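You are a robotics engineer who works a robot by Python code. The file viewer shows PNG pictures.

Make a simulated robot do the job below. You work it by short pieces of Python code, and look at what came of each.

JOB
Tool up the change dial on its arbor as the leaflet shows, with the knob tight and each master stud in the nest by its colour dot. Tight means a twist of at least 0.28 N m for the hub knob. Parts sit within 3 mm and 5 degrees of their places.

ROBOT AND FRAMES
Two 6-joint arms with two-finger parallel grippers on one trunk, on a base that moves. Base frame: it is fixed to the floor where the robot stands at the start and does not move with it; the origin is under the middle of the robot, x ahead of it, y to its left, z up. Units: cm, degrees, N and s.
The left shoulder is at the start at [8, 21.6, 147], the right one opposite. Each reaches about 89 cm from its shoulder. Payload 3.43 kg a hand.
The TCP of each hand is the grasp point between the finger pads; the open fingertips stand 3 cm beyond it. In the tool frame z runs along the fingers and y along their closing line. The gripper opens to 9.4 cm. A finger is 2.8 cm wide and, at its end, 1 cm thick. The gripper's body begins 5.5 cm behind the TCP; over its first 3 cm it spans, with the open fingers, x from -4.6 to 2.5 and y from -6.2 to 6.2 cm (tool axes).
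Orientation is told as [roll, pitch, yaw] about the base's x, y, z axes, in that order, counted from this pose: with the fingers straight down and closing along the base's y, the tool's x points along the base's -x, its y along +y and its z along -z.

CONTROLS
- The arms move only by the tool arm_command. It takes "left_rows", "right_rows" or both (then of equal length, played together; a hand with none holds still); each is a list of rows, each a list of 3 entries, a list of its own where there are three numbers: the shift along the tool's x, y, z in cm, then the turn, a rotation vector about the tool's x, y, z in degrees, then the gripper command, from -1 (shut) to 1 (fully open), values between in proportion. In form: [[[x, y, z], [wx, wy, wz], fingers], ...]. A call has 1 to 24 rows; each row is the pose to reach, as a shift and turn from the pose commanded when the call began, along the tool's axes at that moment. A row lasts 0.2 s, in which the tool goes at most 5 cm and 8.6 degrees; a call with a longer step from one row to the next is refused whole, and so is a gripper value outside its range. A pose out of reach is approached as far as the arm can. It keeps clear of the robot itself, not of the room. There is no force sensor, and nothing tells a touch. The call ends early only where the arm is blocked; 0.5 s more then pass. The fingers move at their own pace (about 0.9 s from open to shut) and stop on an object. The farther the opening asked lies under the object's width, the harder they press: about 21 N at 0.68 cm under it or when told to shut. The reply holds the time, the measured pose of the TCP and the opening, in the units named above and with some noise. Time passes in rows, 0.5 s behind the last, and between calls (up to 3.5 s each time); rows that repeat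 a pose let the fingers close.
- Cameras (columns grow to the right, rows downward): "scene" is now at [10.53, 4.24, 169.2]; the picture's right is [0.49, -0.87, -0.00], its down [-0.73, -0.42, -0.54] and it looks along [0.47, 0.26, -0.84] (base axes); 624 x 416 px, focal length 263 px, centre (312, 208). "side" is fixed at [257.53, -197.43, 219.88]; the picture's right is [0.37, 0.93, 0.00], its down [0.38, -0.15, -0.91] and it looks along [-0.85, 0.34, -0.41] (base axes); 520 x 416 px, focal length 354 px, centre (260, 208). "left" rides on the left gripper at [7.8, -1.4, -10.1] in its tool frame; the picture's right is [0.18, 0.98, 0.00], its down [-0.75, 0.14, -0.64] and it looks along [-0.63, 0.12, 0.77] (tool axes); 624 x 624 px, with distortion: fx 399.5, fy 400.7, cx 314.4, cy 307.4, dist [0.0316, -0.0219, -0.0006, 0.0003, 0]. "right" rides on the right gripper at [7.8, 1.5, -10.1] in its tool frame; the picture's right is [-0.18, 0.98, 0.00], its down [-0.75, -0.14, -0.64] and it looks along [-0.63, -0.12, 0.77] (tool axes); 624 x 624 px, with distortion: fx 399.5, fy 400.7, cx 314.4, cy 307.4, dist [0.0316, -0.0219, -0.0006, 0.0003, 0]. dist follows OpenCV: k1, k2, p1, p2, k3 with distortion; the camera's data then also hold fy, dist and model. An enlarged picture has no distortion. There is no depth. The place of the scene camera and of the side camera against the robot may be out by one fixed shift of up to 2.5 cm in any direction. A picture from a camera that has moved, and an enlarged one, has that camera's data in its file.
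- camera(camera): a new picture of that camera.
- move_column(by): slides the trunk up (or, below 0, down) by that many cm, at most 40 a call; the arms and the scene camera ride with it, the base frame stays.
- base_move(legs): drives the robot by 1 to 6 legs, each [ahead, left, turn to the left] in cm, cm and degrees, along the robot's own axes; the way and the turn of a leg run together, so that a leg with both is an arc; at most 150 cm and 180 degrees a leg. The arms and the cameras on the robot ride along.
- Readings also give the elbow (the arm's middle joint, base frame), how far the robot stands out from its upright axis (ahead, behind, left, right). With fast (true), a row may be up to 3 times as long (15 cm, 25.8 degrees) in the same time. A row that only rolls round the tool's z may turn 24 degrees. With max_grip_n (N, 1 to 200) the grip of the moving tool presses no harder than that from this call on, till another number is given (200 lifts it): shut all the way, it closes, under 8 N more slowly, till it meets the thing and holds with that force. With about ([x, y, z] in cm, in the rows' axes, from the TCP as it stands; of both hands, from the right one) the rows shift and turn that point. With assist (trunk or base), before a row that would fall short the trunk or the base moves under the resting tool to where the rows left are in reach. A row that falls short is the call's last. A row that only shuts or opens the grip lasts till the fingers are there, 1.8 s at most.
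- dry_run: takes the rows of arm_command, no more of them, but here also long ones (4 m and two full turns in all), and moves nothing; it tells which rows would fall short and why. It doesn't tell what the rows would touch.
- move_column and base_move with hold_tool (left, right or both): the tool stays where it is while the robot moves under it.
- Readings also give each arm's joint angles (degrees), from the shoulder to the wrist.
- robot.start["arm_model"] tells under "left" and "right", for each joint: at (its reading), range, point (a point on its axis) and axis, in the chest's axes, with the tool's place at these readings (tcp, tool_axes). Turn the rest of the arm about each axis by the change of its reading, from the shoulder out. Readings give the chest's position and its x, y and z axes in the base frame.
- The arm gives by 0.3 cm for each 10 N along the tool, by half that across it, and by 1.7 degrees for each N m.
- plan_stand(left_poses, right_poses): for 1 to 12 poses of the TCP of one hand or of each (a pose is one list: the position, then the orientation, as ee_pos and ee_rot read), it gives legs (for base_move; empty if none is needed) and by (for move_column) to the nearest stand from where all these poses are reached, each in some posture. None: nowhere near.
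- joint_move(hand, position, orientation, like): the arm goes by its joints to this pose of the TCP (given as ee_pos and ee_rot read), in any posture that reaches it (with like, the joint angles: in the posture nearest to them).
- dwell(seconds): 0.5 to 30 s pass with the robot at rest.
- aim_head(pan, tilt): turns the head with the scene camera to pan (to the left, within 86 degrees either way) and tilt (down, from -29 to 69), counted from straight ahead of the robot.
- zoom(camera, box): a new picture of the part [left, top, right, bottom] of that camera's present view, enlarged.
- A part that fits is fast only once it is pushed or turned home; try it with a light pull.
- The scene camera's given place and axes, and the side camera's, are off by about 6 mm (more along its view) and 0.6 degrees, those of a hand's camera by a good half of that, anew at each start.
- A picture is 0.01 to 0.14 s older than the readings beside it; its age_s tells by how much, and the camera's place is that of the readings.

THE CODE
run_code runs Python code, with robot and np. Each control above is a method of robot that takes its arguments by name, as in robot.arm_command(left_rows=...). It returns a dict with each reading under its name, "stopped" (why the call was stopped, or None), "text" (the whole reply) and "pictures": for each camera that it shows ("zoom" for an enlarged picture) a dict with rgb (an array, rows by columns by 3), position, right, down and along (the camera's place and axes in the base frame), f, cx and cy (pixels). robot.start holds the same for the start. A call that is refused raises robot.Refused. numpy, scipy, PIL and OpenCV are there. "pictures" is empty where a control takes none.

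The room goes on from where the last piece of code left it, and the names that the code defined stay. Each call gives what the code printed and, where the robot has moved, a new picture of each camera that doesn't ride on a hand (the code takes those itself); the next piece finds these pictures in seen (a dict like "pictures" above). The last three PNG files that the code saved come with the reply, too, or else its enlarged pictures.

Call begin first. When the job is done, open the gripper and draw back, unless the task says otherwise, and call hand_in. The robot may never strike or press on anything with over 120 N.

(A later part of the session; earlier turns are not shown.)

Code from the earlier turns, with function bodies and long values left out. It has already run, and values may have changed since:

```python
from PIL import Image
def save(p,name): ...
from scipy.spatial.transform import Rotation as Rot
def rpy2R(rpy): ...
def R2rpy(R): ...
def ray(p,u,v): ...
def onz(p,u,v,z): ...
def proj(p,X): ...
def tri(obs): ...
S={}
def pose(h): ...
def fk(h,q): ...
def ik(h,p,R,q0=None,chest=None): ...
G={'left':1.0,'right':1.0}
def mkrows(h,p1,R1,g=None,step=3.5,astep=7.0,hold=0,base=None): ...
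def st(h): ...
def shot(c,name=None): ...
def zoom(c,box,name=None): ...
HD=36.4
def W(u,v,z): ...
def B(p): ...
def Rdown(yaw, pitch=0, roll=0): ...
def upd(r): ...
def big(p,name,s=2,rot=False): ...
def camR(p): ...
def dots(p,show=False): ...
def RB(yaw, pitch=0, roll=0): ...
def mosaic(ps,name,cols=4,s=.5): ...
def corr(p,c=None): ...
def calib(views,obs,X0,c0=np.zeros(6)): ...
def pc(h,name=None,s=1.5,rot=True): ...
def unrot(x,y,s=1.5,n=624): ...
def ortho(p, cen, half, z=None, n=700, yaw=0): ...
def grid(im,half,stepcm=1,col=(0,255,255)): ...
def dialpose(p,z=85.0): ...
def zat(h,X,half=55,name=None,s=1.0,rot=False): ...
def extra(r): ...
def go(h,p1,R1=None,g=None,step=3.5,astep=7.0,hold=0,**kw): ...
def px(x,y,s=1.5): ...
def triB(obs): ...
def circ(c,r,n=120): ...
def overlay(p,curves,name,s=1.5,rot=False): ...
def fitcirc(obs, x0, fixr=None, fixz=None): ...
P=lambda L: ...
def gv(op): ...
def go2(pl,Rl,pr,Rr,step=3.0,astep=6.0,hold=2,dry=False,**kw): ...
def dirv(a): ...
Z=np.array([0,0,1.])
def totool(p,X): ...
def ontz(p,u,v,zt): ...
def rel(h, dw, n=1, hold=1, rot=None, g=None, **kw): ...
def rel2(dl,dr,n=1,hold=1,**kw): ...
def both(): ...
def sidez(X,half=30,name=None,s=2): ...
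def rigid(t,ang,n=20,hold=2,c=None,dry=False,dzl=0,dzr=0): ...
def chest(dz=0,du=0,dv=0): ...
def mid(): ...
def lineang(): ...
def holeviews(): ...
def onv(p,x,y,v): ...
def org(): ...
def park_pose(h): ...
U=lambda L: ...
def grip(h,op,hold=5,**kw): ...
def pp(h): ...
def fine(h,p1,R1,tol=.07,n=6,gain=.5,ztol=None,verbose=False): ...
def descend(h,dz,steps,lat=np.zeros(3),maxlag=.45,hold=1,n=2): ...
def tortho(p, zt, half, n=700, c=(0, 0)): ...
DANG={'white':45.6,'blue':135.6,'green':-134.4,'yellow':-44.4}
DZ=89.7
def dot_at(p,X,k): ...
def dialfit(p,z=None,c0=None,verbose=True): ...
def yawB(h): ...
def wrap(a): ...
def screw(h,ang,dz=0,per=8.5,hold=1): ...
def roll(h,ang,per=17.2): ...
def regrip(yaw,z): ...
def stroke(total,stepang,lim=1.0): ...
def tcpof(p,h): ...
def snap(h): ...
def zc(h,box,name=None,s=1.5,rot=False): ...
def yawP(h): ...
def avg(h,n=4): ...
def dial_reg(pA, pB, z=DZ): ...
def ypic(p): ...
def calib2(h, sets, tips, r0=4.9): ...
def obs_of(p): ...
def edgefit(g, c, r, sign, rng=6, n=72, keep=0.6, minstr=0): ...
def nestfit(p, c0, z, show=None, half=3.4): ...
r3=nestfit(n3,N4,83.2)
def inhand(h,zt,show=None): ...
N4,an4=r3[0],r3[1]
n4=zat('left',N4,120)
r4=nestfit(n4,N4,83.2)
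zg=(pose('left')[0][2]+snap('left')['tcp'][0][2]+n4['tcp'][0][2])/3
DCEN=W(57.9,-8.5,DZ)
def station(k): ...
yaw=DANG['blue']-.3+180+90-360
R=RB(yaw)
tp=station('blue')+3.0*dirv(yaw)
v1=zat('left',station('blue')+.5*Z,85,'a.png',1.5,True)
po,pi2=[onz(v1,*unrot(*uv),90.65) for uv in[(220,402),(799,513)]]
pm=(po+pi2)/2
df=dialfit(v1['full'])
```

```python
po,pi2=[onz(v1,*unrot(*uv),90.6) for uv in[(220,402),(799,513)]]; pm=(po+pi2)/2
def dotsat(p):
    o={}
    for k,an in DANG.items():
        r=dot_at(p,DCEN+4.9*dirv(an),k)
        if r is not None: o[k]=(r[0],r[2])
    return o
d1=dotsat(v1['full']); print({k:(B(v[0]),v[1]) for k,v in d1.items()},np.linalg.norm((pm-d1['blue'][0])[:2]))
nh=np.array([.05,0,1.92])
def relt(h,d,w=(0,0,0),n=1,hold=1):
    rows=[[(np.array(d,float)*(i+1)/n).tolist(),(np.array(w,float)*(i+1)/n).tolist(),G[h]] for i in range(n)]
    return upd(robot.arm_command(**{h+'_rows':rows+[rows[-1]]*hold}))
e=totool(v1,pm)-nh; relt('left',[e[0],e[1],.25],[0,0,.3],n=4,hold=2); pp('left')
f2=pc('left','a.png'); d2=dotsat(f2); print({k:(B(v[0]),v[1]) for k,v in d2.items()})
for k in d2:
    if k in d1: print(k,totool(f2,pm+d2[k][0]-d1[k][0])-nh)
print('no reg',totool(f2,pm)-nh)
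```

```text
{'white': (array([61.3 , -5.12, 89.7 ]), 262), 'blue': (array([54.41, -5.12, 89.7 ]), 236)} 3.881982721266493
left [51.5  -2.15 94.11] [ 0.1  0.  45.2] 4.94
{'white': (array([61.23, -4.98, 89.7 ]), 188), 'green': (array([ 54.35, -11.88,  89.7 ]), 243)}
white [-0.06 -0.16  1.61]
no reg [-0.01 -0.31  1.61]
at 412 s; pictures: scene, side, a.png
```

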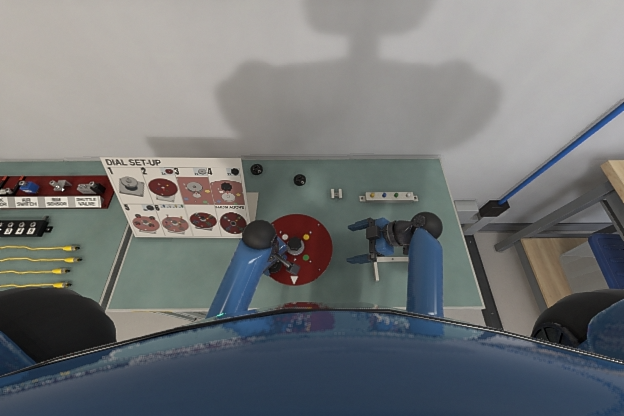

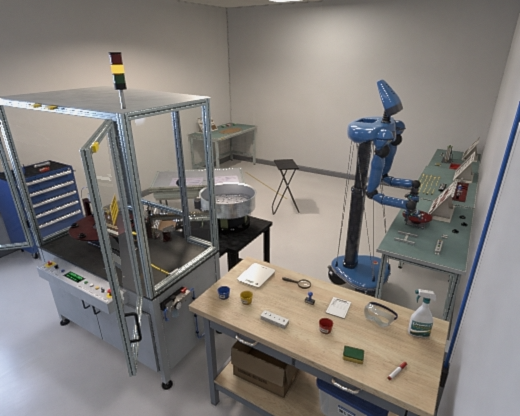

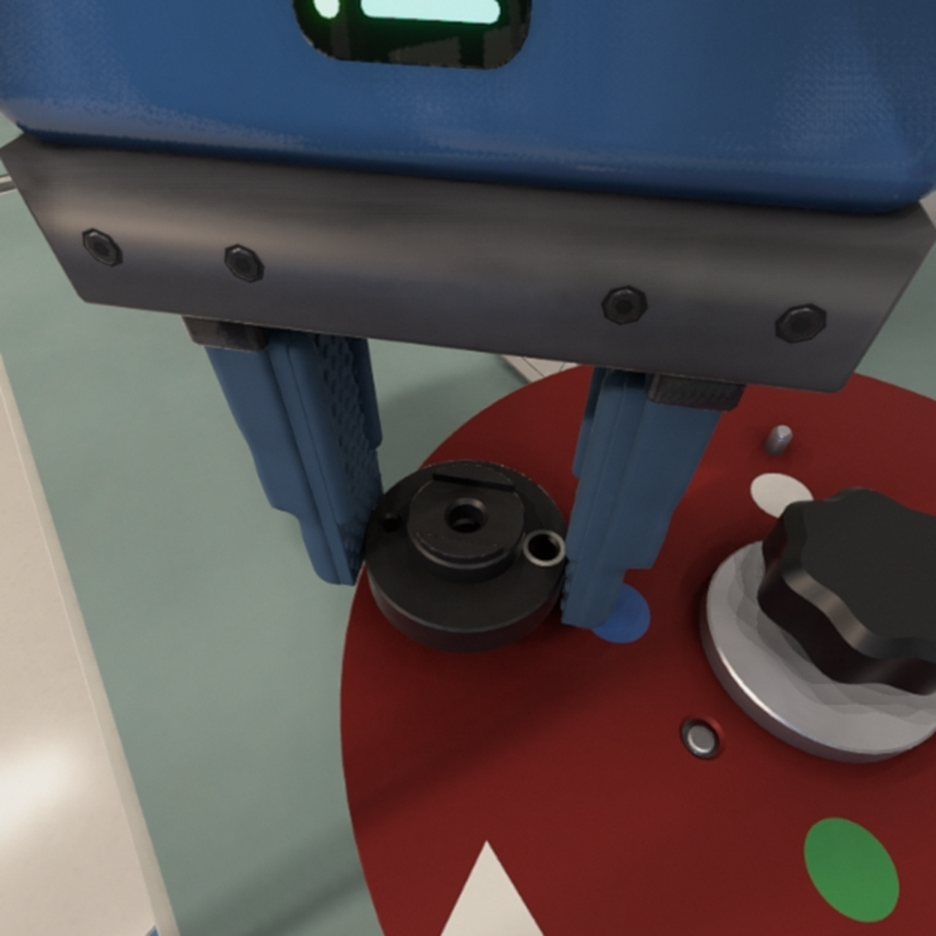

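```python
DANG={k:v-.6 for k,v in DANG.items()}   # dial as it sits
def station(k): return DCEN+8.8*dirv(DANG[k])
def sterr(h,k,nh,name=None,verbose=True):
    p=pc(h,name); c,rot,c2=dialfit(p,verbose=verbose)
    s=c2+8.8*dirv(DANG[k]+rot)+.9*Z
    e=totool(p,s)-nh; e0=totool(p,c+8.8*dirv(DANG[k]+rot)+.9*Z)-nh
    print('  err',e,'(plane',e0,') yaw',round(ypic(p),2),'rot',round(rot,2)); return e,e0,p
for i in range(4):
    e,e0,_=sterr('left','blue',nh); e=(e+e0)/2
    if np.hypot(*e[:2])<.06: break
    relt('left',[e[0]*.9,e[1]*.9,0])
pp('left')
```

```text
dial [57.79 -8.43 89.7 ] scale 0.9945 rot 0.05 pnp [57.85 -8.43 89.62] [('white', np.float64(0.92), 190), ('green', np.float64(0.86), 244)]
  err [-0.08 -0.15  1.69] (plane [-0.03 -0.11  1.61] ) yaw 45.29 rot 0.05
dial [57.77 -8.58 89.7 ] scale 0.9898 rot -0.06 pnp [57.88 -8.58 89.55] [('white', np.float64(0.92), 185), ('green', np.float64(0.86), 243)]
  err [-0.08  0.    1.71] (plane [0.01 0.08 1.56] ) yaw 45.17 rot -0.06
left [51.67 -2.34 94.1 ] [ 0.1  0.  45.2] 4.94
at 412 s; pictures: scene, side
```

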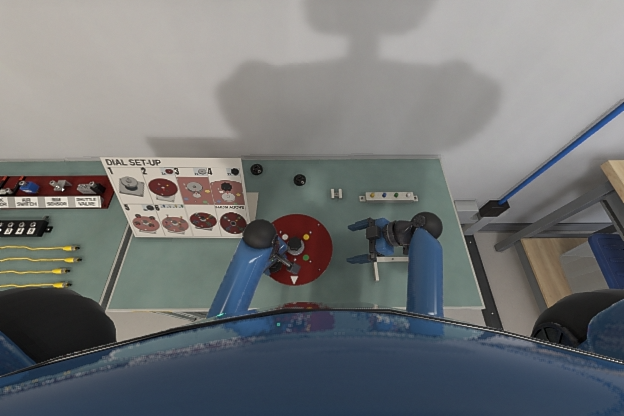

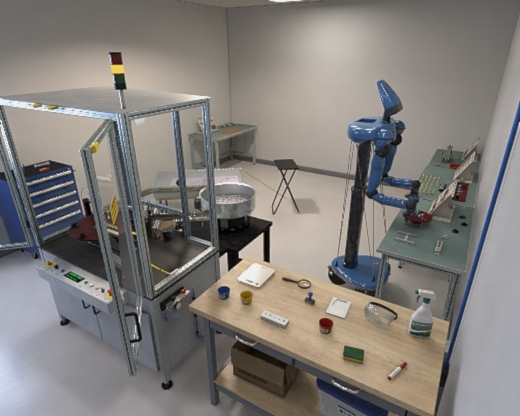

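```python
lag=descend('left',1.5,5,maxlag=.35)
e,e0,_=sterr('left','blue',nh)
z2=zc('left',[190,140,440,390],'a.png',1.5,True)
ob=zat('right',station('blue')+Z,52,'b.png',1.2,True)
```

```text
[51.89 -2.33 94.01] lag 0.21 [ 0.1  0.  45.2] 4.94
   [51.72 -2.25 93.65] lag 0.15 [ 0.1  0.  45.2] 4.94
   [51.62 -2.4  93.38] lag 0.18 [ 0.  -0.1 45.2] 4.94
   [51.84 -2.23 92.94] lag 0.04 [ 0.1  0.  45.2] 4.94
   [51.83 -2.23 92.77] lag 0.17 [ 0.2  0.  45.2] 4.94
dial [58.03 -8.53 89.7 ] scale 0.9995 rot -0.09 pnp [58.04 -8.53 89.69] [('white', np.float64(0.94), 177), ('green', np.float64(0.87), 246)]
  err [-0.02  0.04  0.31] (plane [-0.01  0.04  0.3 ] ) yaw 45.28 rot -0.09
at 416 s; pictures: scene, side, a.png, b.png
```

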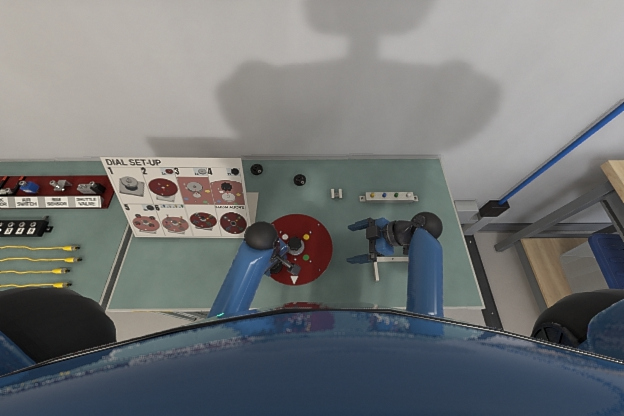

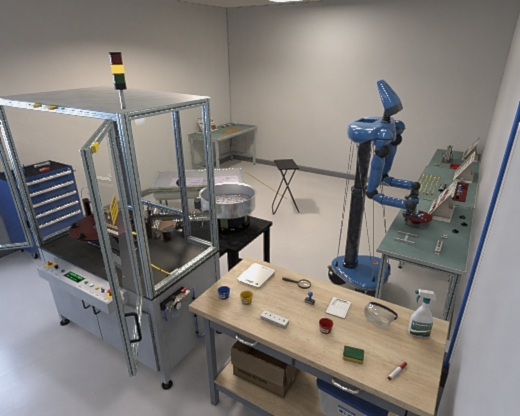

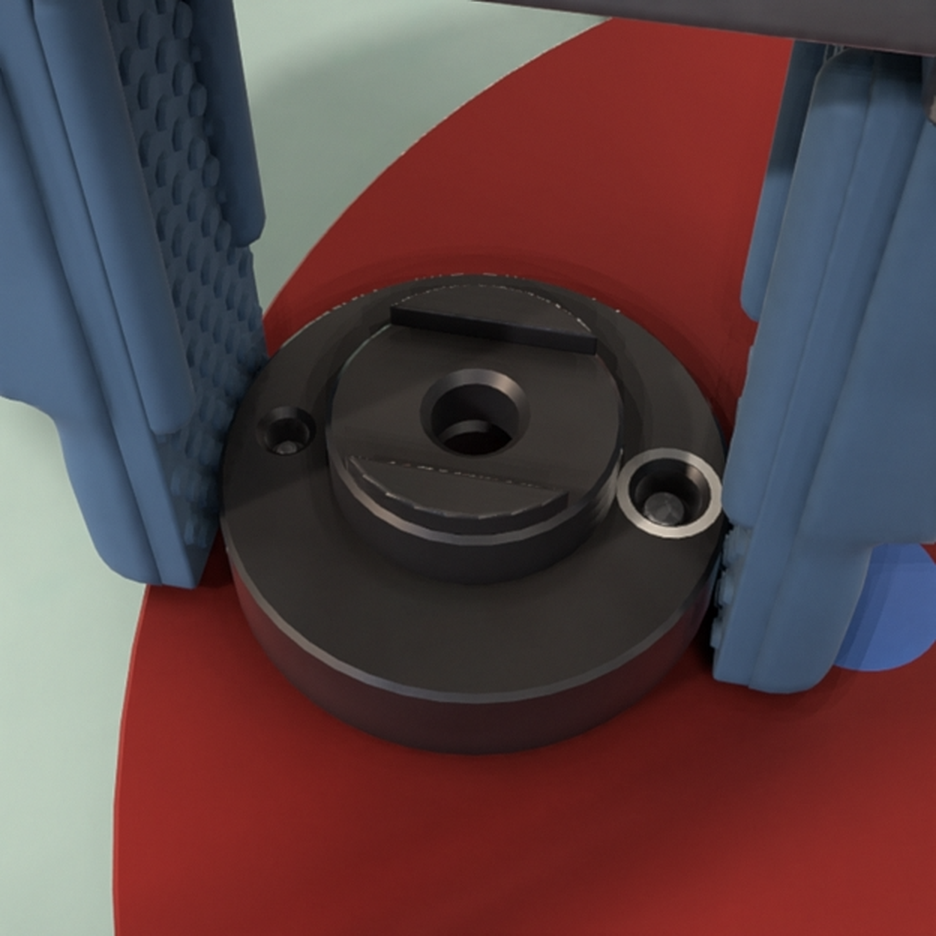

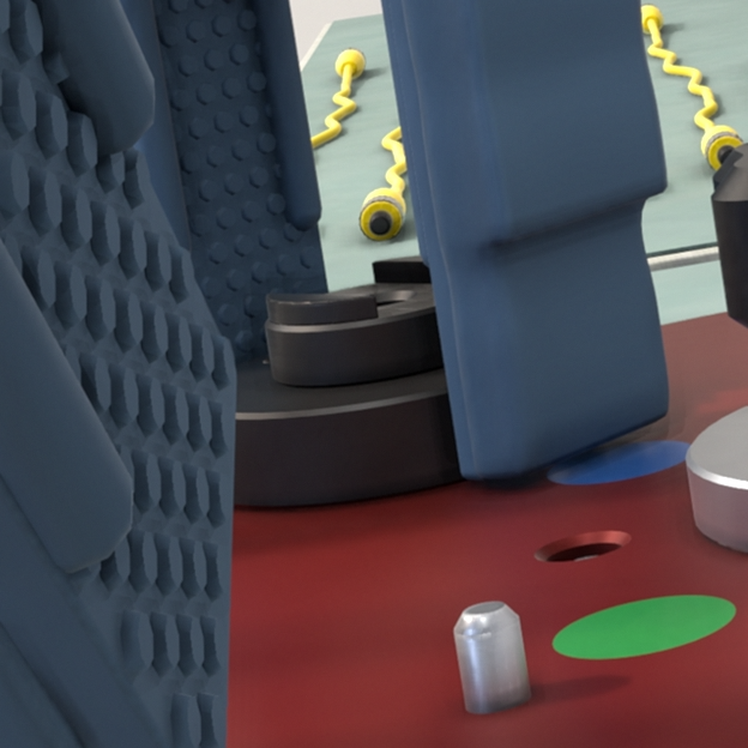

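```python
def zpair(): 
    return zoom('right',OBX)
uv=proj(pc('right'),station('blue')+Z)[0]; OBX=[uv[0]-52,uv[1]-52,uv[0]+52,uv[1]+52]
o0=zpair()
rel('left',-.5*Z,n=3,hold=3); pp('left'); o1=zpair(); sterr('left','blue',nh,verbose=False)
rel('left',.95*Z,n=5,hold=2); pp('left'); o2=zpair(); sterr('left','blue',nh,verbose=False)
Image.fromarray(np.hstack([o['rgb'][::-1,::-1][150:520,150:560] for o in(o0,o1,o2)])).save('a.png')
```

```text
left [51.83 -2.22 92.74] [ 0.  -0.1 45.2] 4.94
  err [0.   0.05 0.28] (plane [0.06 0.1  0.18] ) yaw 45.27 rot -0.04
left [51.7  -2.26 93.03] [ 0.   0.1 45.2] 4.94
  err [0.02 0.04 0.71] (plane [0.12 0.13 0.54] ) yaw 45.22 rot -0.05
at 419 s; pictures: scene, side, a.png
```

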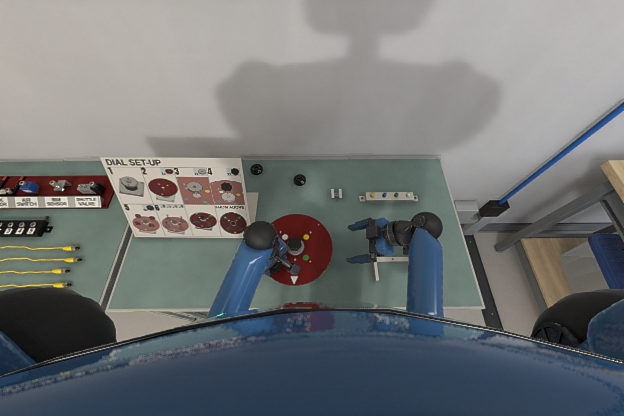

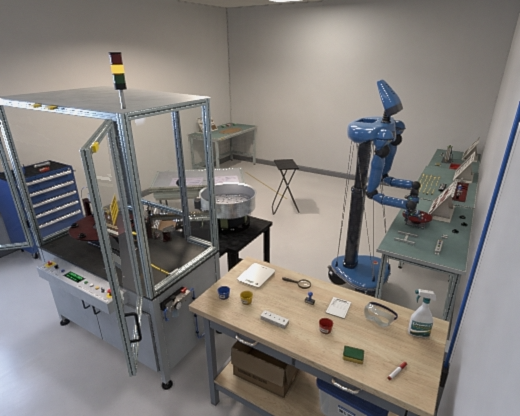

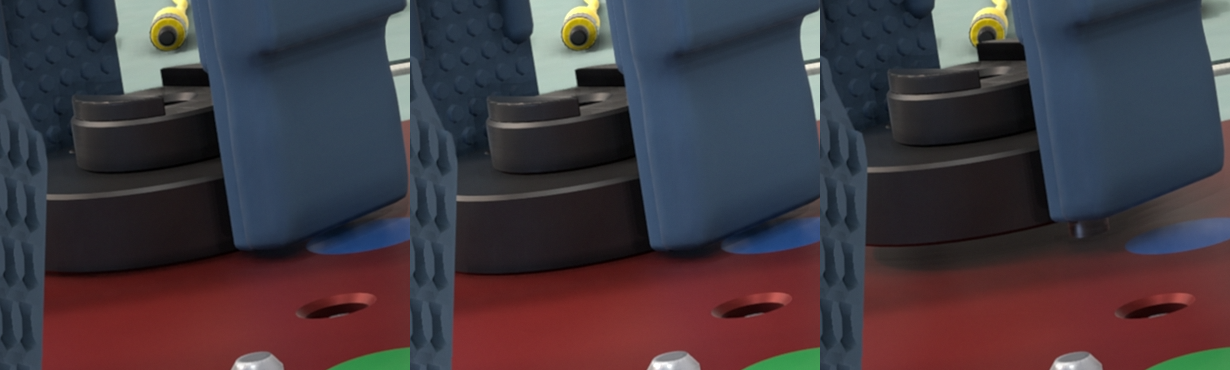

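```python
rel('left',-.8*Z,n=4,hold=2); pp('left'); o1=zpair()
rel('left',.3*Z,n=2,hold=1); grip('left',6.2,hold=3); rel('left',5*Z,n=6,hold=1); pp('left'); o2=zpair()
Image.fromarray(np.hstack([o['rgb'][::-1,::-1][150:520,150:560] for o in(o0,o1,o2)])).save('a.png')
v=zat('left',station('blue')+Z,100); r=nestfit(v,station('blue'),90.9,'b.png'); dialfit(v['full'])
sc=shot('scene')
for nm,uv in[('n1',(299,180)),('n2',(256,169))]: print(nm,B(onz(sc,*uv,83.2)))
```

```text
left [51.84 -2.33 92.64] [-0.1  0.  45.2] 4.94
left [51.91 -2.33 97.71] [-0.2  0.1 44.9] 6.15
nest [51.57 -2.38 90.9 ] dir -44.8 spacing 3.794 ring r 38 72 hole r 24 44
dial [57.75 -8.57 89.7 ] scale 0.9934 rot -0.05 pnp [57.82 -8.56 89.58] [('white', np.float64(0.93), 263), ('blue', np.float64(0.8), 227), ('green', np.float64(0.85), 235), ('yellow', np.float64(0.92), 173)]
n1 [89.18 -9.93 83.2 ]
n2 [94.52  7.66 83.2 ]
at 424 s; pictures: scene, side, a.png, b.png
```

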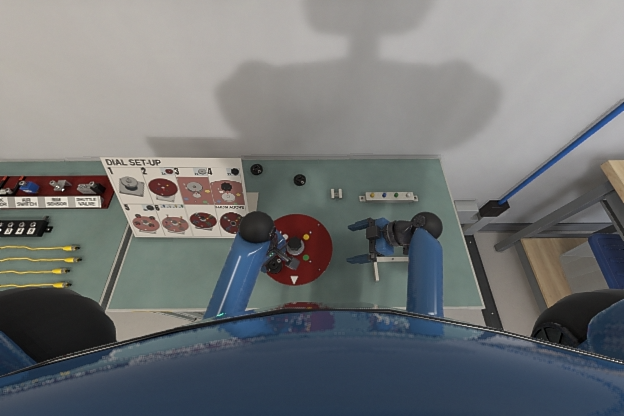

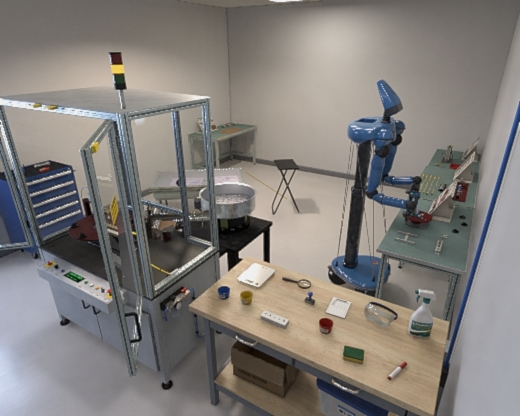

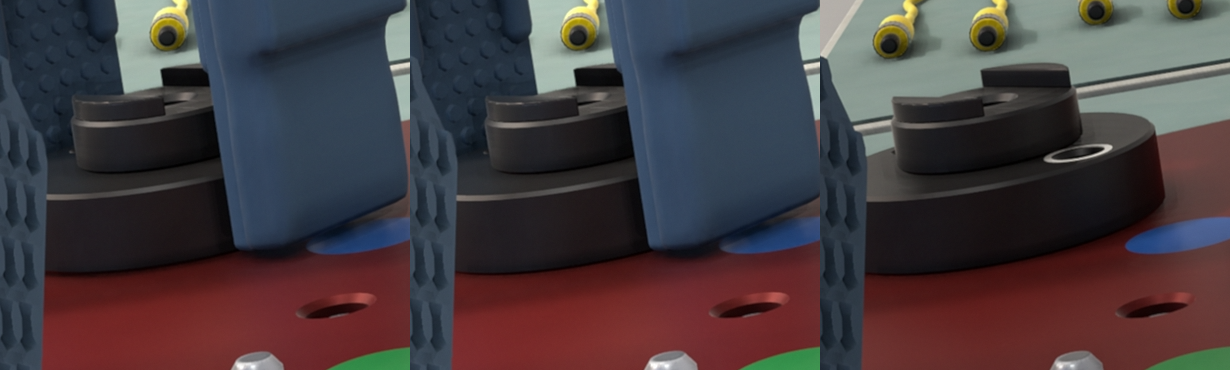

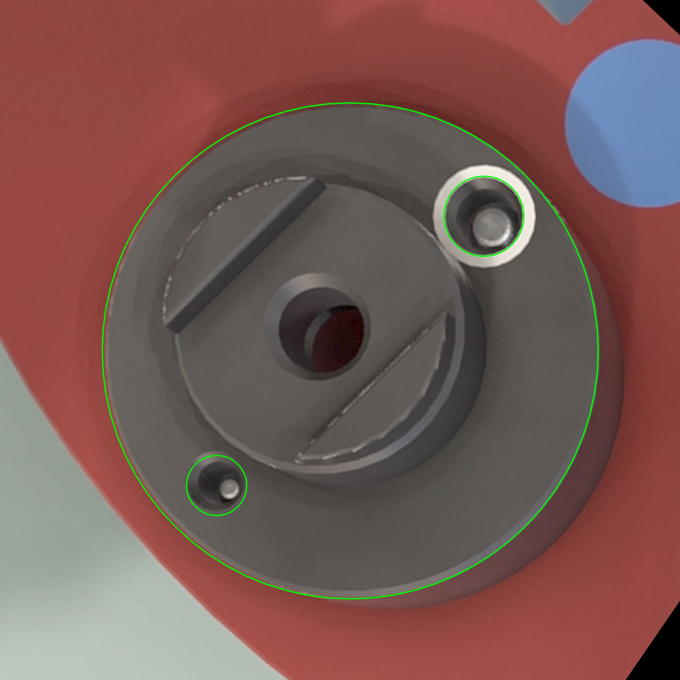

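```python
sd=zoom('side',[415,195,475,243]); big(sd,'a.png',2)
for nm,uv,z in[('n3',(826,365),84),('n2',(858,490),84),('n1',(703,607),84),('easel base back',(607,481),82),('gusset',(603,411),82),('easel front',(195,392),82),('table back',(985,560),82),('wall',(1000,560),82)]:
    print(nm,B(onz(sd,uv[0]/2,uv[1]/2,z)))
sz=zoom('scene',[240,150,330,210]); big(sz,'b.png',2)
print(B(onz(shot('scene'),299,160,82)))
```

```text
n3 [93.52 22.41 84.  ]
n2 [96.05  7.39 84.  ]
n1 [ 90.83 -10.21  84.  ]
easel base back [85.44  6.59 82.  ]
gusset [84.37 15.24 82.  ]
easel front [66.34  6.63 82.  ]
table back [101.98   6.88  82.  ]
wall [102.6    7.26  82.  ]
[100.06  -9.61  82.  ]
at 424 s; pictures: a.png, b.png
```

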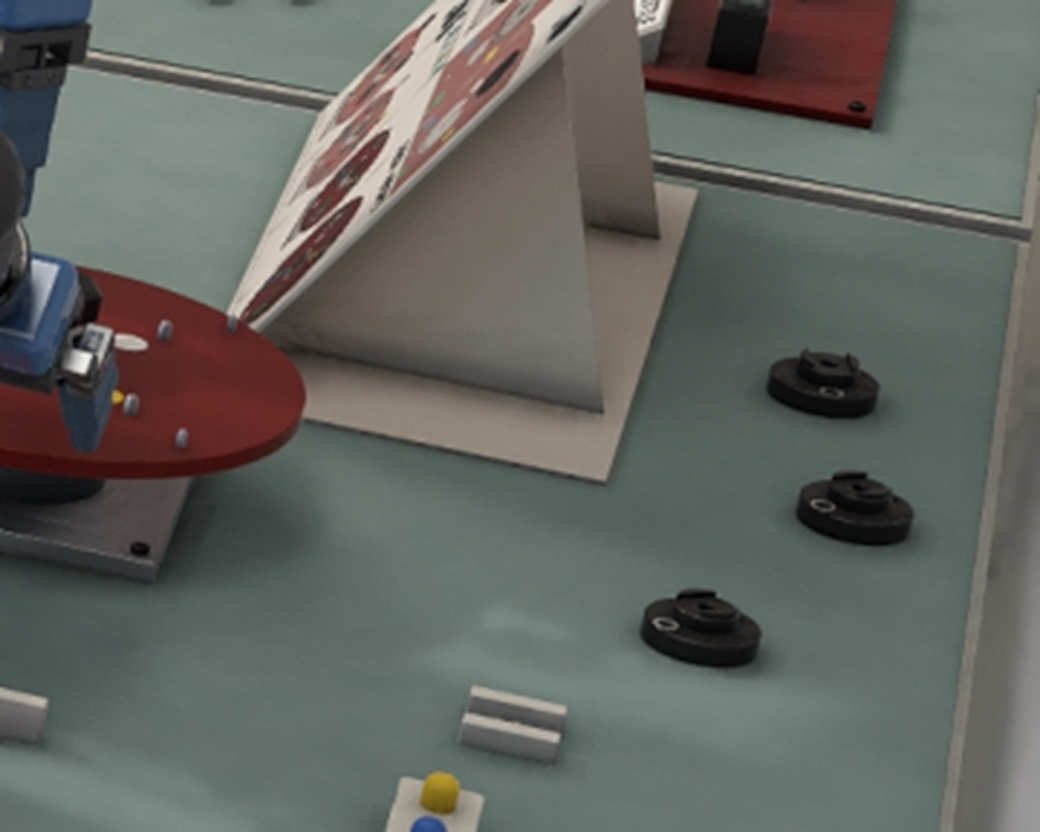

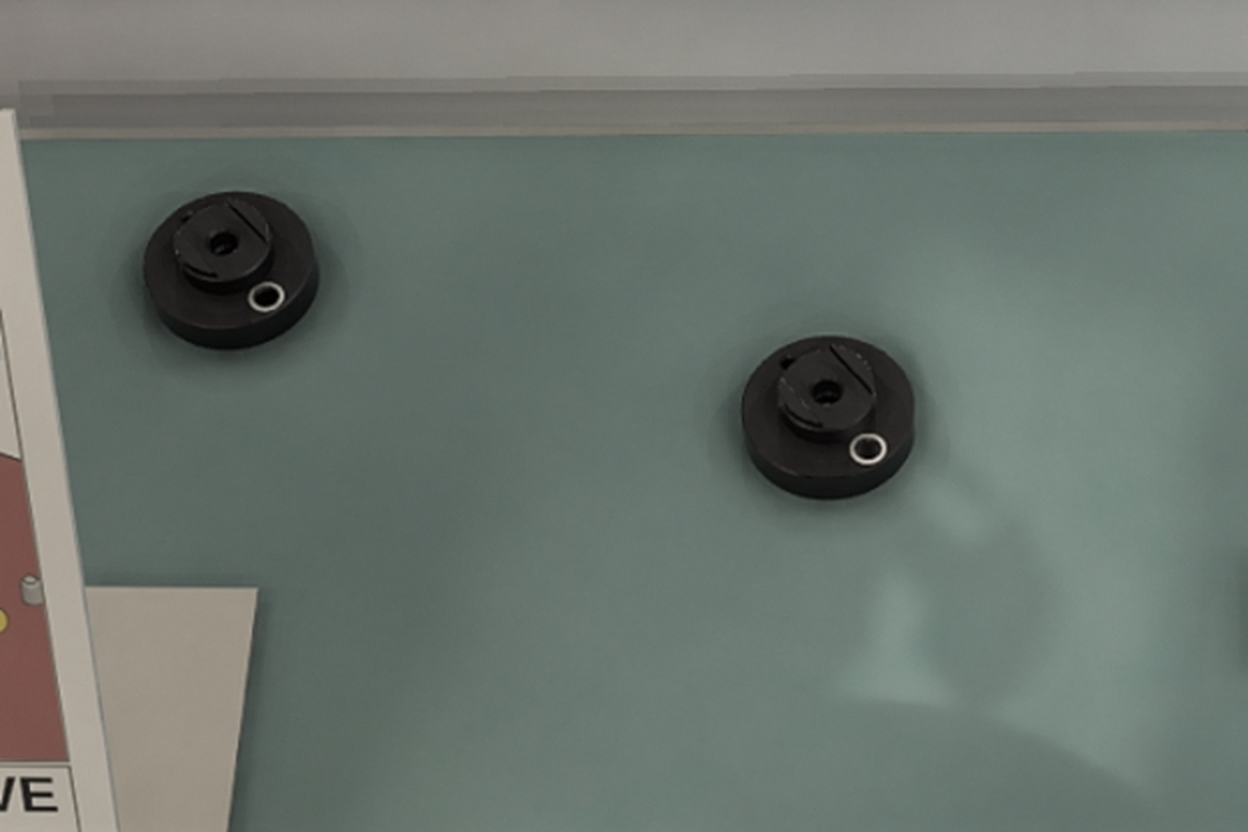

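```python
from scipy.spatial import cKDTree
def gridpts(f,na,nb): return np.array([f(a,b) for a in np.linspace(0,1,na) for b in np.linspace(0,1,nb)])
OB=np.vstack([gridpts(lambda a,b:(63.8+15.7*a,7.3+42.3*b,82+25.9*a),31,43),
 gridpts(lambda a,b:(66+16*b+(11*a)*(1-b)-4*a*b,16.3,82+22*a),23,17),
 gridpts(lambda a,b:(57.9+12*a*np.cos(6.283*b),-8.5+12*a*np.sin(6.283*b),92.2),13,60),
 gridpts(lambda a,b:(57.9+2.3*a*np.cos(6.283*b),-8.5+2.3*a*np.sin(6.283*b),93.8),3,12),
 gridpts(lambda a,b:(78.5+4*a,-32-22*b,85.6),5,23)])
TREE=cKDTree(OB)
def mkchest(u,v,hd,z): return (W(u,v,z),Rot.from_euler('z',HD+hd,degrees=True).as_matrix())
def spheres(h,q,ch,op=7.0):
    t,R,pts=fk(h,q); sh,el,fo,wr=pts[1],pts[3],pts[4],pts[5]
    L=[(sh+(el-sh)*s,6.0) for s in np.linspace(0,.8,8)]+[(el,5.0)]+[(fo+(wr-fo)*s,4.5) for s in np.linspace(-.2,1,14)]
    L+=[(t+R@np.array([0,0,z]),4.0) for z in(-17,-14,-12)]
    L+=[(t+R@np.array([0,y,z]),2.6) for y in(-3.8,0,3.8) for z in(-7.6,-10)]+[(t+R@np.array([-3,0,z]),2.0) for z in(-7,-9.5)]
    L+=[(t+R@np.array([8.6,-1.5 if h=='left' else 1.5,-11]),2.4),(t+R@np.array([5.5,0,-13]),1.5)]
    F=[(t+R@np.array([0,s*(op/2+.8),z]),1.5) for s in(-1,1) for z in(-4,-2,0,1.5)]
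    f=lambda L:(np.array([B(ch[0]+ch[1]@c) for c,_ in L]),np.array([r for _,r in L]))
    return f(L),f(F)
def clear(h,q,ch=None,fingers=True,op=7.0):
    if ch is None: ch=chest()
    (C,r),(Cf,rf)=spheres(h,q,ch,op)
    d=TREE.query(C)[0]-r; wall=100.3-C[:,0]-r; tab=np.where(C[:,0]+r>40,C[:,2]-r-82,99)
    df=(TREE.query(Cf)[0]-rf).min() if fingers else 99
    return np.array([d.min(),wall.min(),tab.min(),df,(100.3-Cf[:,0]-rf).min()])
def RT(hd,tilt,top=True):
    # fingers lean toward heading hd by tilt; camera on the upper side if top
    return RB(hd+180,-tilt) if top else RB(hd,tilt)
def tcp_tilt(c,hd,tilt,gap=.15):
    # TCP such that the lowest fingertip corner is gap above the bench and the pad covers the rim's middle
    t=np.radians(tilt); dz=3*np.cos(t)+1.35*np.sin(t); dh=3*np.sin(t)-1.35*np.cos(t)
    p=np.array(c,float)-dirv(hd)*(dh+0.0); p[2]=82+gap+dz; return p
N3=W(91,23.6,83.2); N2=W(93.6,8.8,83.2); N1=W(88.3,-8.7,83.2)
import itertools,time
t0=time.time(); res=[]
for (hd,ou),ov,z,th,tl in itertools.product([(0,24),(30,22),(60,22)],(-20,-12,-4,4),(120,128,136),(70,90),(45,55)):
    ch=mkchest(ou,ov,hd,z); R=RT(th,tl,False); p=tcp_tilt(N3,th,tl)
    q,ok=ik('right',p,R,q0=[-20+hd,50,0,40,50,-60,-90],chest=ch)
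    if ok and q[3]>24: c=clear('right',q,ch); res.append((round(min(c[0],c[1]),1),hd,ou,ov,z,th,tl,np.round(q),np.round(c,1)))
for r in sorted(res,key=lambda r:-r[0])[:25]: print(*r)
print([r[:7] for r in res if r[1]==0]); print(time.time()-t0)
```

```text
2.9 30 22 -12 128 90 55 [ -2.  51.   0.  25.  57. -56. -84.] [ 3.9  2.9 -0.2  4.5  3.5]
2.9 60 22 -20 136 90 45 [ 26.  40.   0.  36.  44. -56. -74.] [2.9 2.9 2.5 5.1 3.5]
2.9 60 22 -20 136 90 55 [ 28.  39.   0.  33.  59. -54. -88.] [ 3.9  2.9 -0.2  4.5  3.5]
2.9 60 22 -12 136 90 55 [ 36.  28.   0.  53.  56. -65. -84.] [ 3.9  2.9 -0.2  4.5  3.5]
2.2 30 22 -4 128 90 45 [  3.  40.   0.  52.  41. -72. -69.] [2.2 2.9 2.5 5.1 3.5]
2.2 30 22 4 136 90 55 [ 13.  35.   0.  39.  58. -67. -93.] [ 2.2  2.9 -0.2  4.5  3.5]
2.2 60 22 -4 136 90 55 [ 44.  22.   0.  62.  55. -74. -86.] [ 2.2  2.9 -0.2  4.5  3.5]
1.9 60 22 -12 136 90 45 [ 33.  29.   0.  56.  43. -68. -73.] [1.9 2.9 2.5 5.1 3.5]
1.5 30 22 -20 120 70 45 [-13.  54.   0.  40.  23. -54. -34.] [1.5 5.4 2.5 5.3 3.8]
1.3 0 24 4 120 90 45 [-23.  58.   0.  32.  43. -73. -73.] [1.3 2.9 2.5 5.1 3.5]
1.3 0 24 4 120 90 55 [-21.  55.   0.  32.  54. -71. -80.] [ 1.3  2.9 -0.2  4.5  3.5]
1.0 0 24 4 128 70 55 [-24.  41.   0.  45.  48. -52. -65.] [ 1.   5.8 -0.2  4.4  3.9]
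1.0 30 22 -4 136 70 55 [  1.  29.   0.  50.  50. -45. -67.] [ 1.   5.8 -0.2  4.4  3.9]
1.0 60 22 -20 128 90 45 [ 26.  36.   0.  59.  38. -70. -61.] [1.  2.9 2.5 5.1 3.5]
1.0 60 22 -20 136 70 55 [ 23.  26.   0.  56.  44. -40. -57.] [ 1.   5.8 -0.2  4.4  3.9]
0.8 30 22 -12 128 70 45 [ -8.  40.   0.  51.  28. -54. -41.] [0.8 5.4 2.5 5.3 3.8]
0.8 30 22 -4 128 90 55 [  5.  37.   0.  51.  53. -69. -77.] [ 0.8  2.9 -0.2  4.5  3.5]
0.7 60 22 -12 136 70 55 [ 31.  17.   0.  69.  45. -49. -60.] [ 0.7  5.8 -0.2  4.4  3.9]
0.6 60 22 -20 136 70 45 [ 21.  30.   0.  55.  30. -48. -44.] [0.6 5.4 2.5 5.3 3.8]
0.4 30 22 4 136 70 55 [  9.  22.   0.  62.  50. -54. -69.] [ 0.4  5.8 -0.2  4.4  3.9]
0.4 60 22 -4 136 70 55 [ 41.  11.   0.  77.  48. -58. -66.] [ 0.4  5.8 -0.2  4.4  3.9]
0.2 30 22 -12 128 70 55 [ -6.  35.   0.  54.  39. -47. -50.] [ 0.2  5.8 -0.2  4.4  3.9]
0.1 60 22 -4 136 90 45 [ 41.  22.   0.  67.  44. -76. -77.] [0.1 2.9 2.5 5.1 3.5]
0.0 0 24 -4 120 70 45 [-33.  55.   0.  36.  31. -57. -46.] [0.  5.4 2.5 5.3 3.8]
-0.0 30 22 4 136 90 45 [ 10.  35.   0.  46.  45. -69. -82.] [-0.   2.9  2.5  5.1  3.5]
[(np.float64(0.0), 0, 24, -4, 120, 70, 45), (np.float64(-1.3), 0, 24, -4, 120, 70, 55), (np.float64(-2.4), 0, 24, 4, 120, 70, 45), (np.float64(-4.1), 0, 24, 4, 120, 70, 55), (np.float64(1.3), 0, 24, 4, 120, 90, 45), (np.float64(1.3), 0, 24, 4, 120, 90, 55), (np.float64(-1.3), 0, 24, 4, 128, 70, 45), (np.float64(1.0), 0, 24, 4, 128, 70, 55)]
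2.365384578704834
at 424 s; pictures: none, as the robot has not moved
```

```python
go('left',W(54,3,99),RB(90),g=1)
go('left',W(50,22,97),RB(170),hold=2); st('left')
b1=pc('left','a.png',1.5)
go('left',W(42,36,97),RB(205),hold=2); st('left')
b2=pc('left','b.png',1.5)
```

```text
left pos [27.2, 47.43, 96.54] rot [0.4, -0.1, -153.5] open 9.38 q [35.3, -12.6, 0.0, 117.8, 0.1, -105.6, 134.8] t 428.5
  miss left 0.53 0.37 left joints allow a turn about the tool's z of: [310.0, -30.0] [63.8, -4.1, 0.0, 110.7, 0.0, -106.3, 141.2]
left pos [12.82, 53.6, 97.23] rot [-0.3, 0.2, -118.7] open 9.38 q [63.8, -4.1, 0.0, 110.7, 0.0, -106.3, 141.2] t 430.3
at 430 s; pictures: scene, side, a.png, b.png
```

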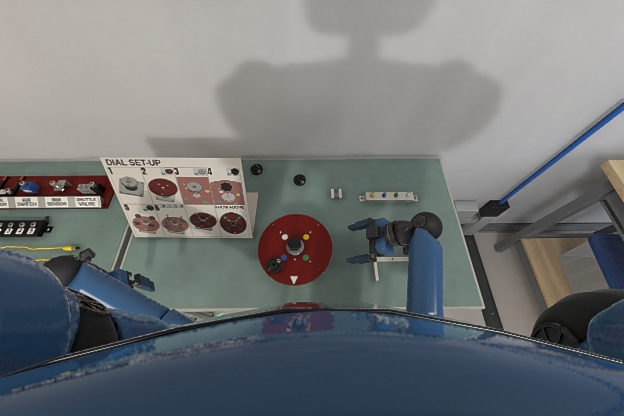

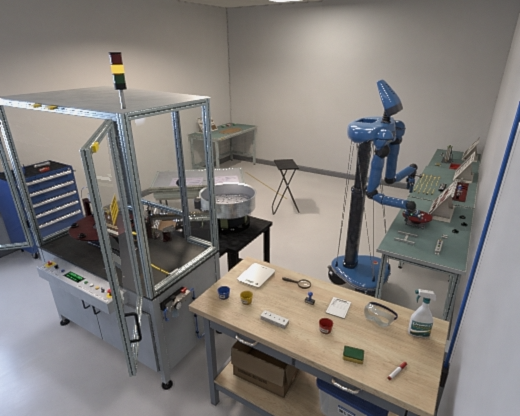

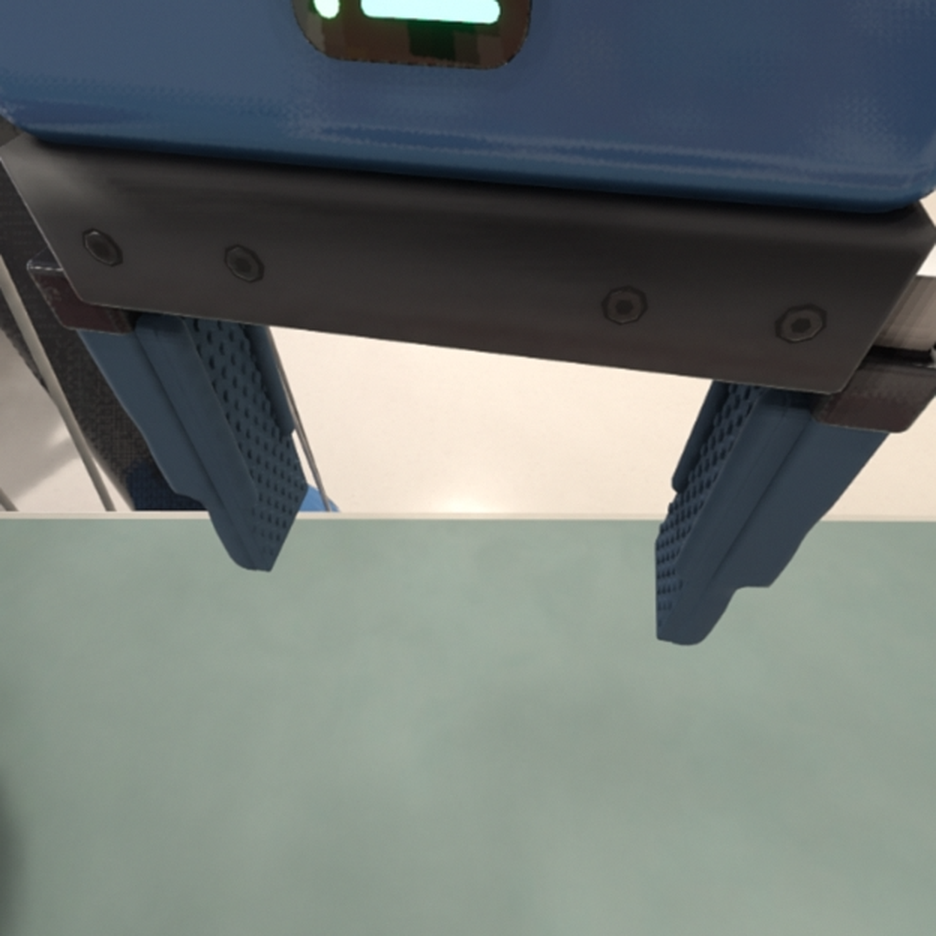

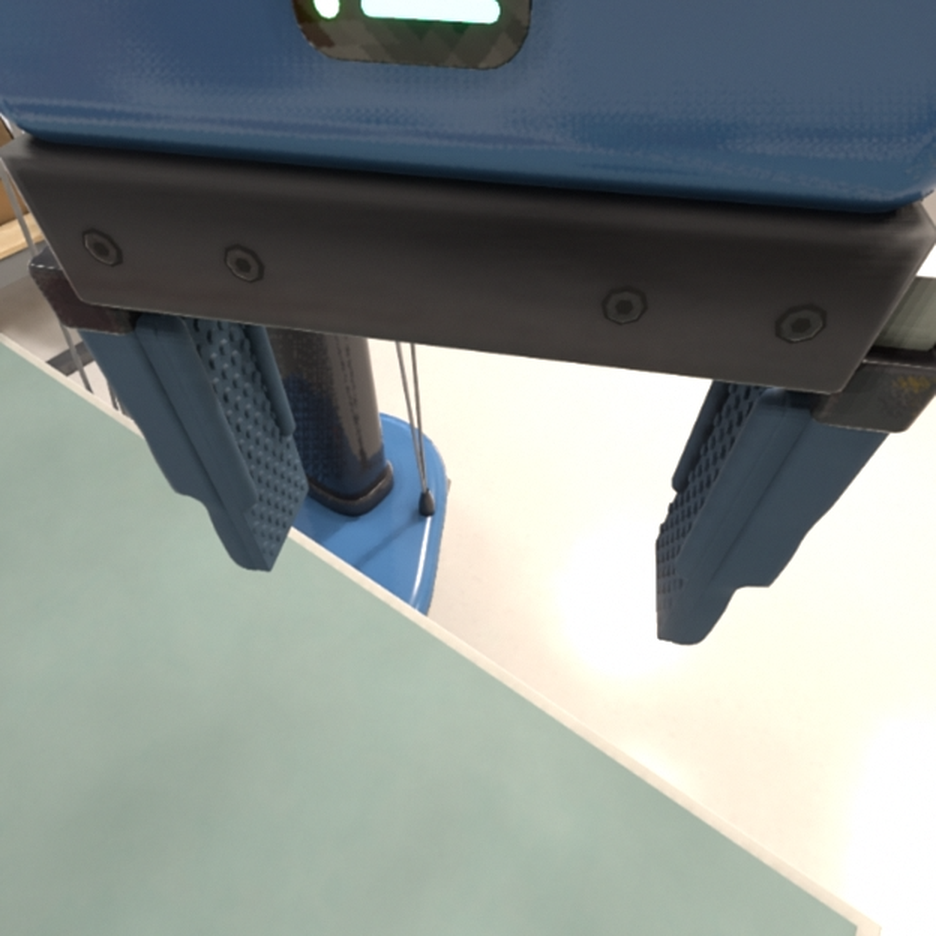

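```python
go('left',W(30,42,97),RB(240)); go('left',W(24,42,90),RB(255),hold=2); st('left')
b3=pc('left','a.png',1.5)
sd=zoom('side',[310,200,430,296]); big(sd,'b.png',2)
```

```text
left pos [-5.73, 48.16, 90.23] rot [-0.2, 0.0, -68.5] open 9.38 q [96.0, 0.6, 0.0, 93.1, -0.1, -93.7, 159.1] t 433.2
at 433 s; pictures: scene, side, a.png, b.png
```

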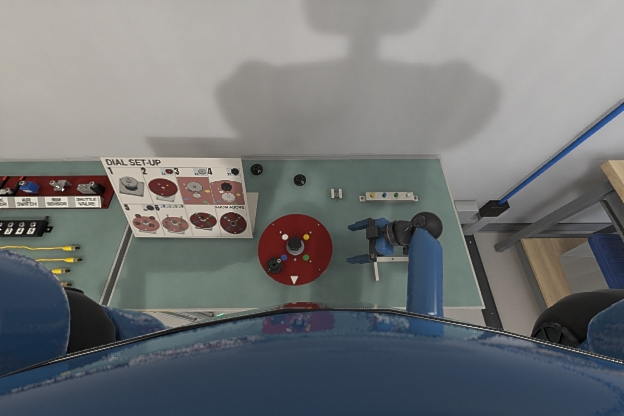

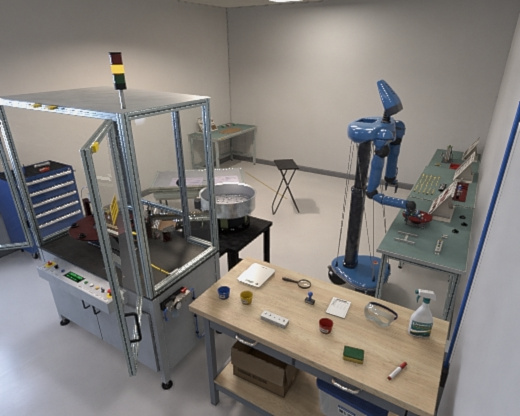

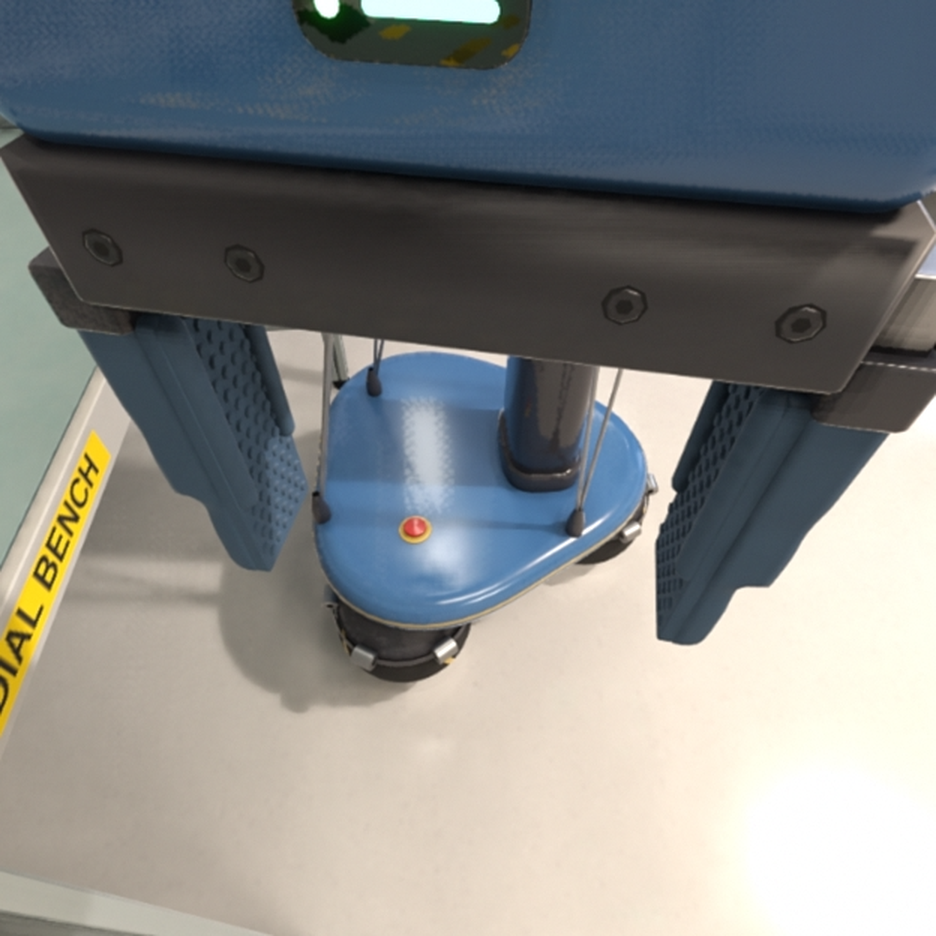

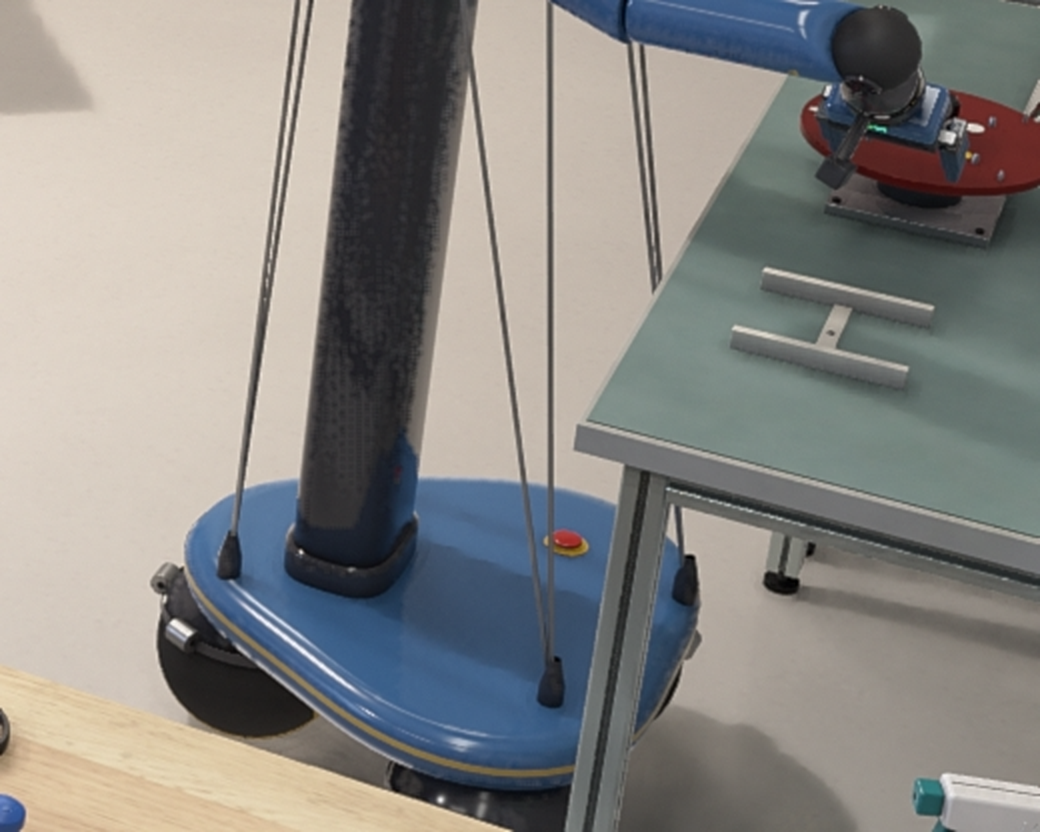

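```python
o0=org()
sdc=dict(sd); sdc['position']=np.array(sd['position'])+W(-2.5,1.2,0)
for nm,a_,b_ in[('btn',(414,527),(566,540)),('anchor FR',(373,390),(550,700)),('anchor FL',(320,518),(686,598))]:
    X_,e=tri([(b3,*unrot(*a_)),(sdc,b_[0]/2,b_[1]/2)]); print(nm,B(X_)-o0,e)
X_,e=tri([(b3,*unrot(575,530)),(b2,*unrot(427,511))]); print('anchor RL',B(X_)-o0,e); zz=X_[2]
for uv in[(318,540),(380,618),(470,615),(645,470),(420,353),(330,420),(543,470)]: print(uv,B(onz(b3,*unrot(*uv),zz-1))-o0)
print('wheel',B(onz(b3,*unrot(405,625),11))-o0,'legs',B(onz(b3,*unrot(338,385),0)),B(onz(sdc,781/2,588/2,0)))
```

```text
btn [ 8.59 14.42 27.54] [0.17, 0.17]
anchor FR [ 15.36 -16.34  27.17] [0.22, 0.22]
anchor FL [22.76 11.08 26.69] [0.2, 0.2]
anchor RL [-15.38  16.11  26.57] [0.05, 0.05]
(318, 540) [22.8  14.25 25.57]
(380, 618) [13.42 27.56 25.57]
(470, 615) [ 1.24 28.06 25.57]
(645, 470) [-29.35   4.55  25.57]
(420, 353) [  6.42 -28.19  25.57]
(330, 420) [ 22.73 -10.94  25.57]
(543, 470) [-12.78   3.29  25.57]
wheel [11.07 21.68 11.  ] legs [ 47.33 -64.4    0.  ] [46.06 47.04  0.  ]
at 433 s; pictures: none, as the robot has not moved
```

```python
sp=shot('side')
for nm,uv,z in[('stool',(272,213),0),('stool',(298,212),0),('feeder table',(272,222),80),('feeder foot',(268,262),0),('wood table',(240,260),88),('wood table',(447,322),88)]: print(nm,B(onz(sp,*uv,z)))
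o=org(); tp=W(o[0]+32,o[1]-47,105); R=RB(-45,15); print(ik('right',tp,R))
go('right',W(57,-35,103),RB(50,30)); go('right',tp,R,hold=1); st('right')
```

```text
stool [-141.37   93.67    0.  ]
stool [-110.7   116.79    0.  ]
feeder table [-47.82 -69.91  80.  ]
feeder foot [-80.28 -20.65   0.  ]
wood table [ -29.54 -145.1    88.  ]
wood table [  97.35 -136.54   88.  ]
(array([  46.91,   -5.33,    0.  ,  125.2 ,    0.52, -104.88,   -1.71]), True)
  miss right 19.96 68.93 right hand out of reach, approached as far as the arm can: row 5 (row 5: the arm would meet the robot's body; short by 2.1 cm and 7.0 degrees) | right joints allow a turn about the tool's z of: [210.0, -120.0] [27.4, -19.5, 0.0, 131.8, 21.8, -96.5, -44.4]
right pos [69.65, -1.45, 103.33] rot [3.3, -26.2, 58.3] open 9.41 q [27.4, -19.5, 0.0, 131.8, 21.8, -96.5, -44.4] t 436.1
at 436 s; pictures: scene, side
```

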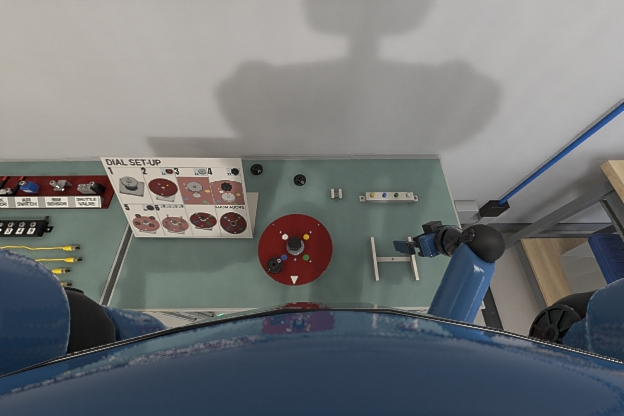

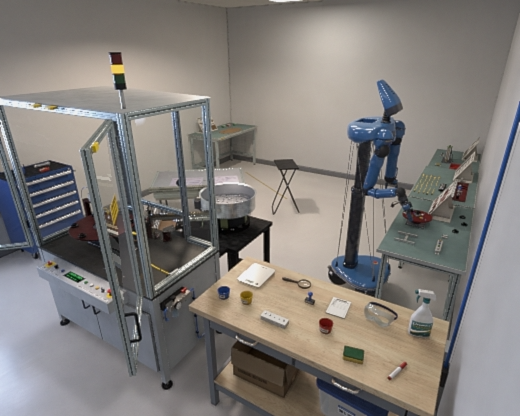

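```python
def gop(h,p1,R1=None,**kw):
    # dry-run first; move only if every row is in reach
    if R1 is None: R1=pose(h)[1]
    rows=mkrows(h,p1,R1,None,kw.get('step',3.5),kw.get('astep',7.0))
    if len(rows)>24: rows=[rows[int(i)] for i in np.linspace(0,len(rows)-1,24)]
    t=robot.dry_run(**{h+'_rows':rows})['text']
    if 'every row is in reach' not in t: print('NOT MOVED',t); raise RuntimeError('out of reach')
    return go(h,p1,R1,**kw)
gop('right',W(68,-47,104),RB(-5,15)); gop('right',W(60,-64,105),RB(-42,15)); st('right')
r=upd(robot.base_move(legs=[[0,-3,0],[0,0,60]])); print(extra(r),org(),S['robot x, y, heading'],S['stands out']); both()
upd(robot.aim_head(pan=-55,tilt=60));
```

```text
miss right 0.5 0.31 right joints allow a turn about the tool's z of: [180.0, -160.0] [14.9, 5.0, 0.0, 112.4, 2.4, -102.6, -9.2]
right pos [86.43, -15.95, 104.87] rot [0.1, -15.4, -6.0] open 9.41 q [39.9, 5.8, 0.0, 112.6, -0.5, -103.0, 2.2] t 440.7
 [ 19.74 -18.14   0.  ] [26.57, -3.2, 97.5] [45.8, 36.3, 67.7, 54.6]
L [-28.72  13.18  90.12] [-0.2, 0.1, -7.2] 9.38 | R [ 81.93  -6.16 104.93] [0.1, -15.4, 55.4] 9.41
at 446 s; pictures: scene, side
```

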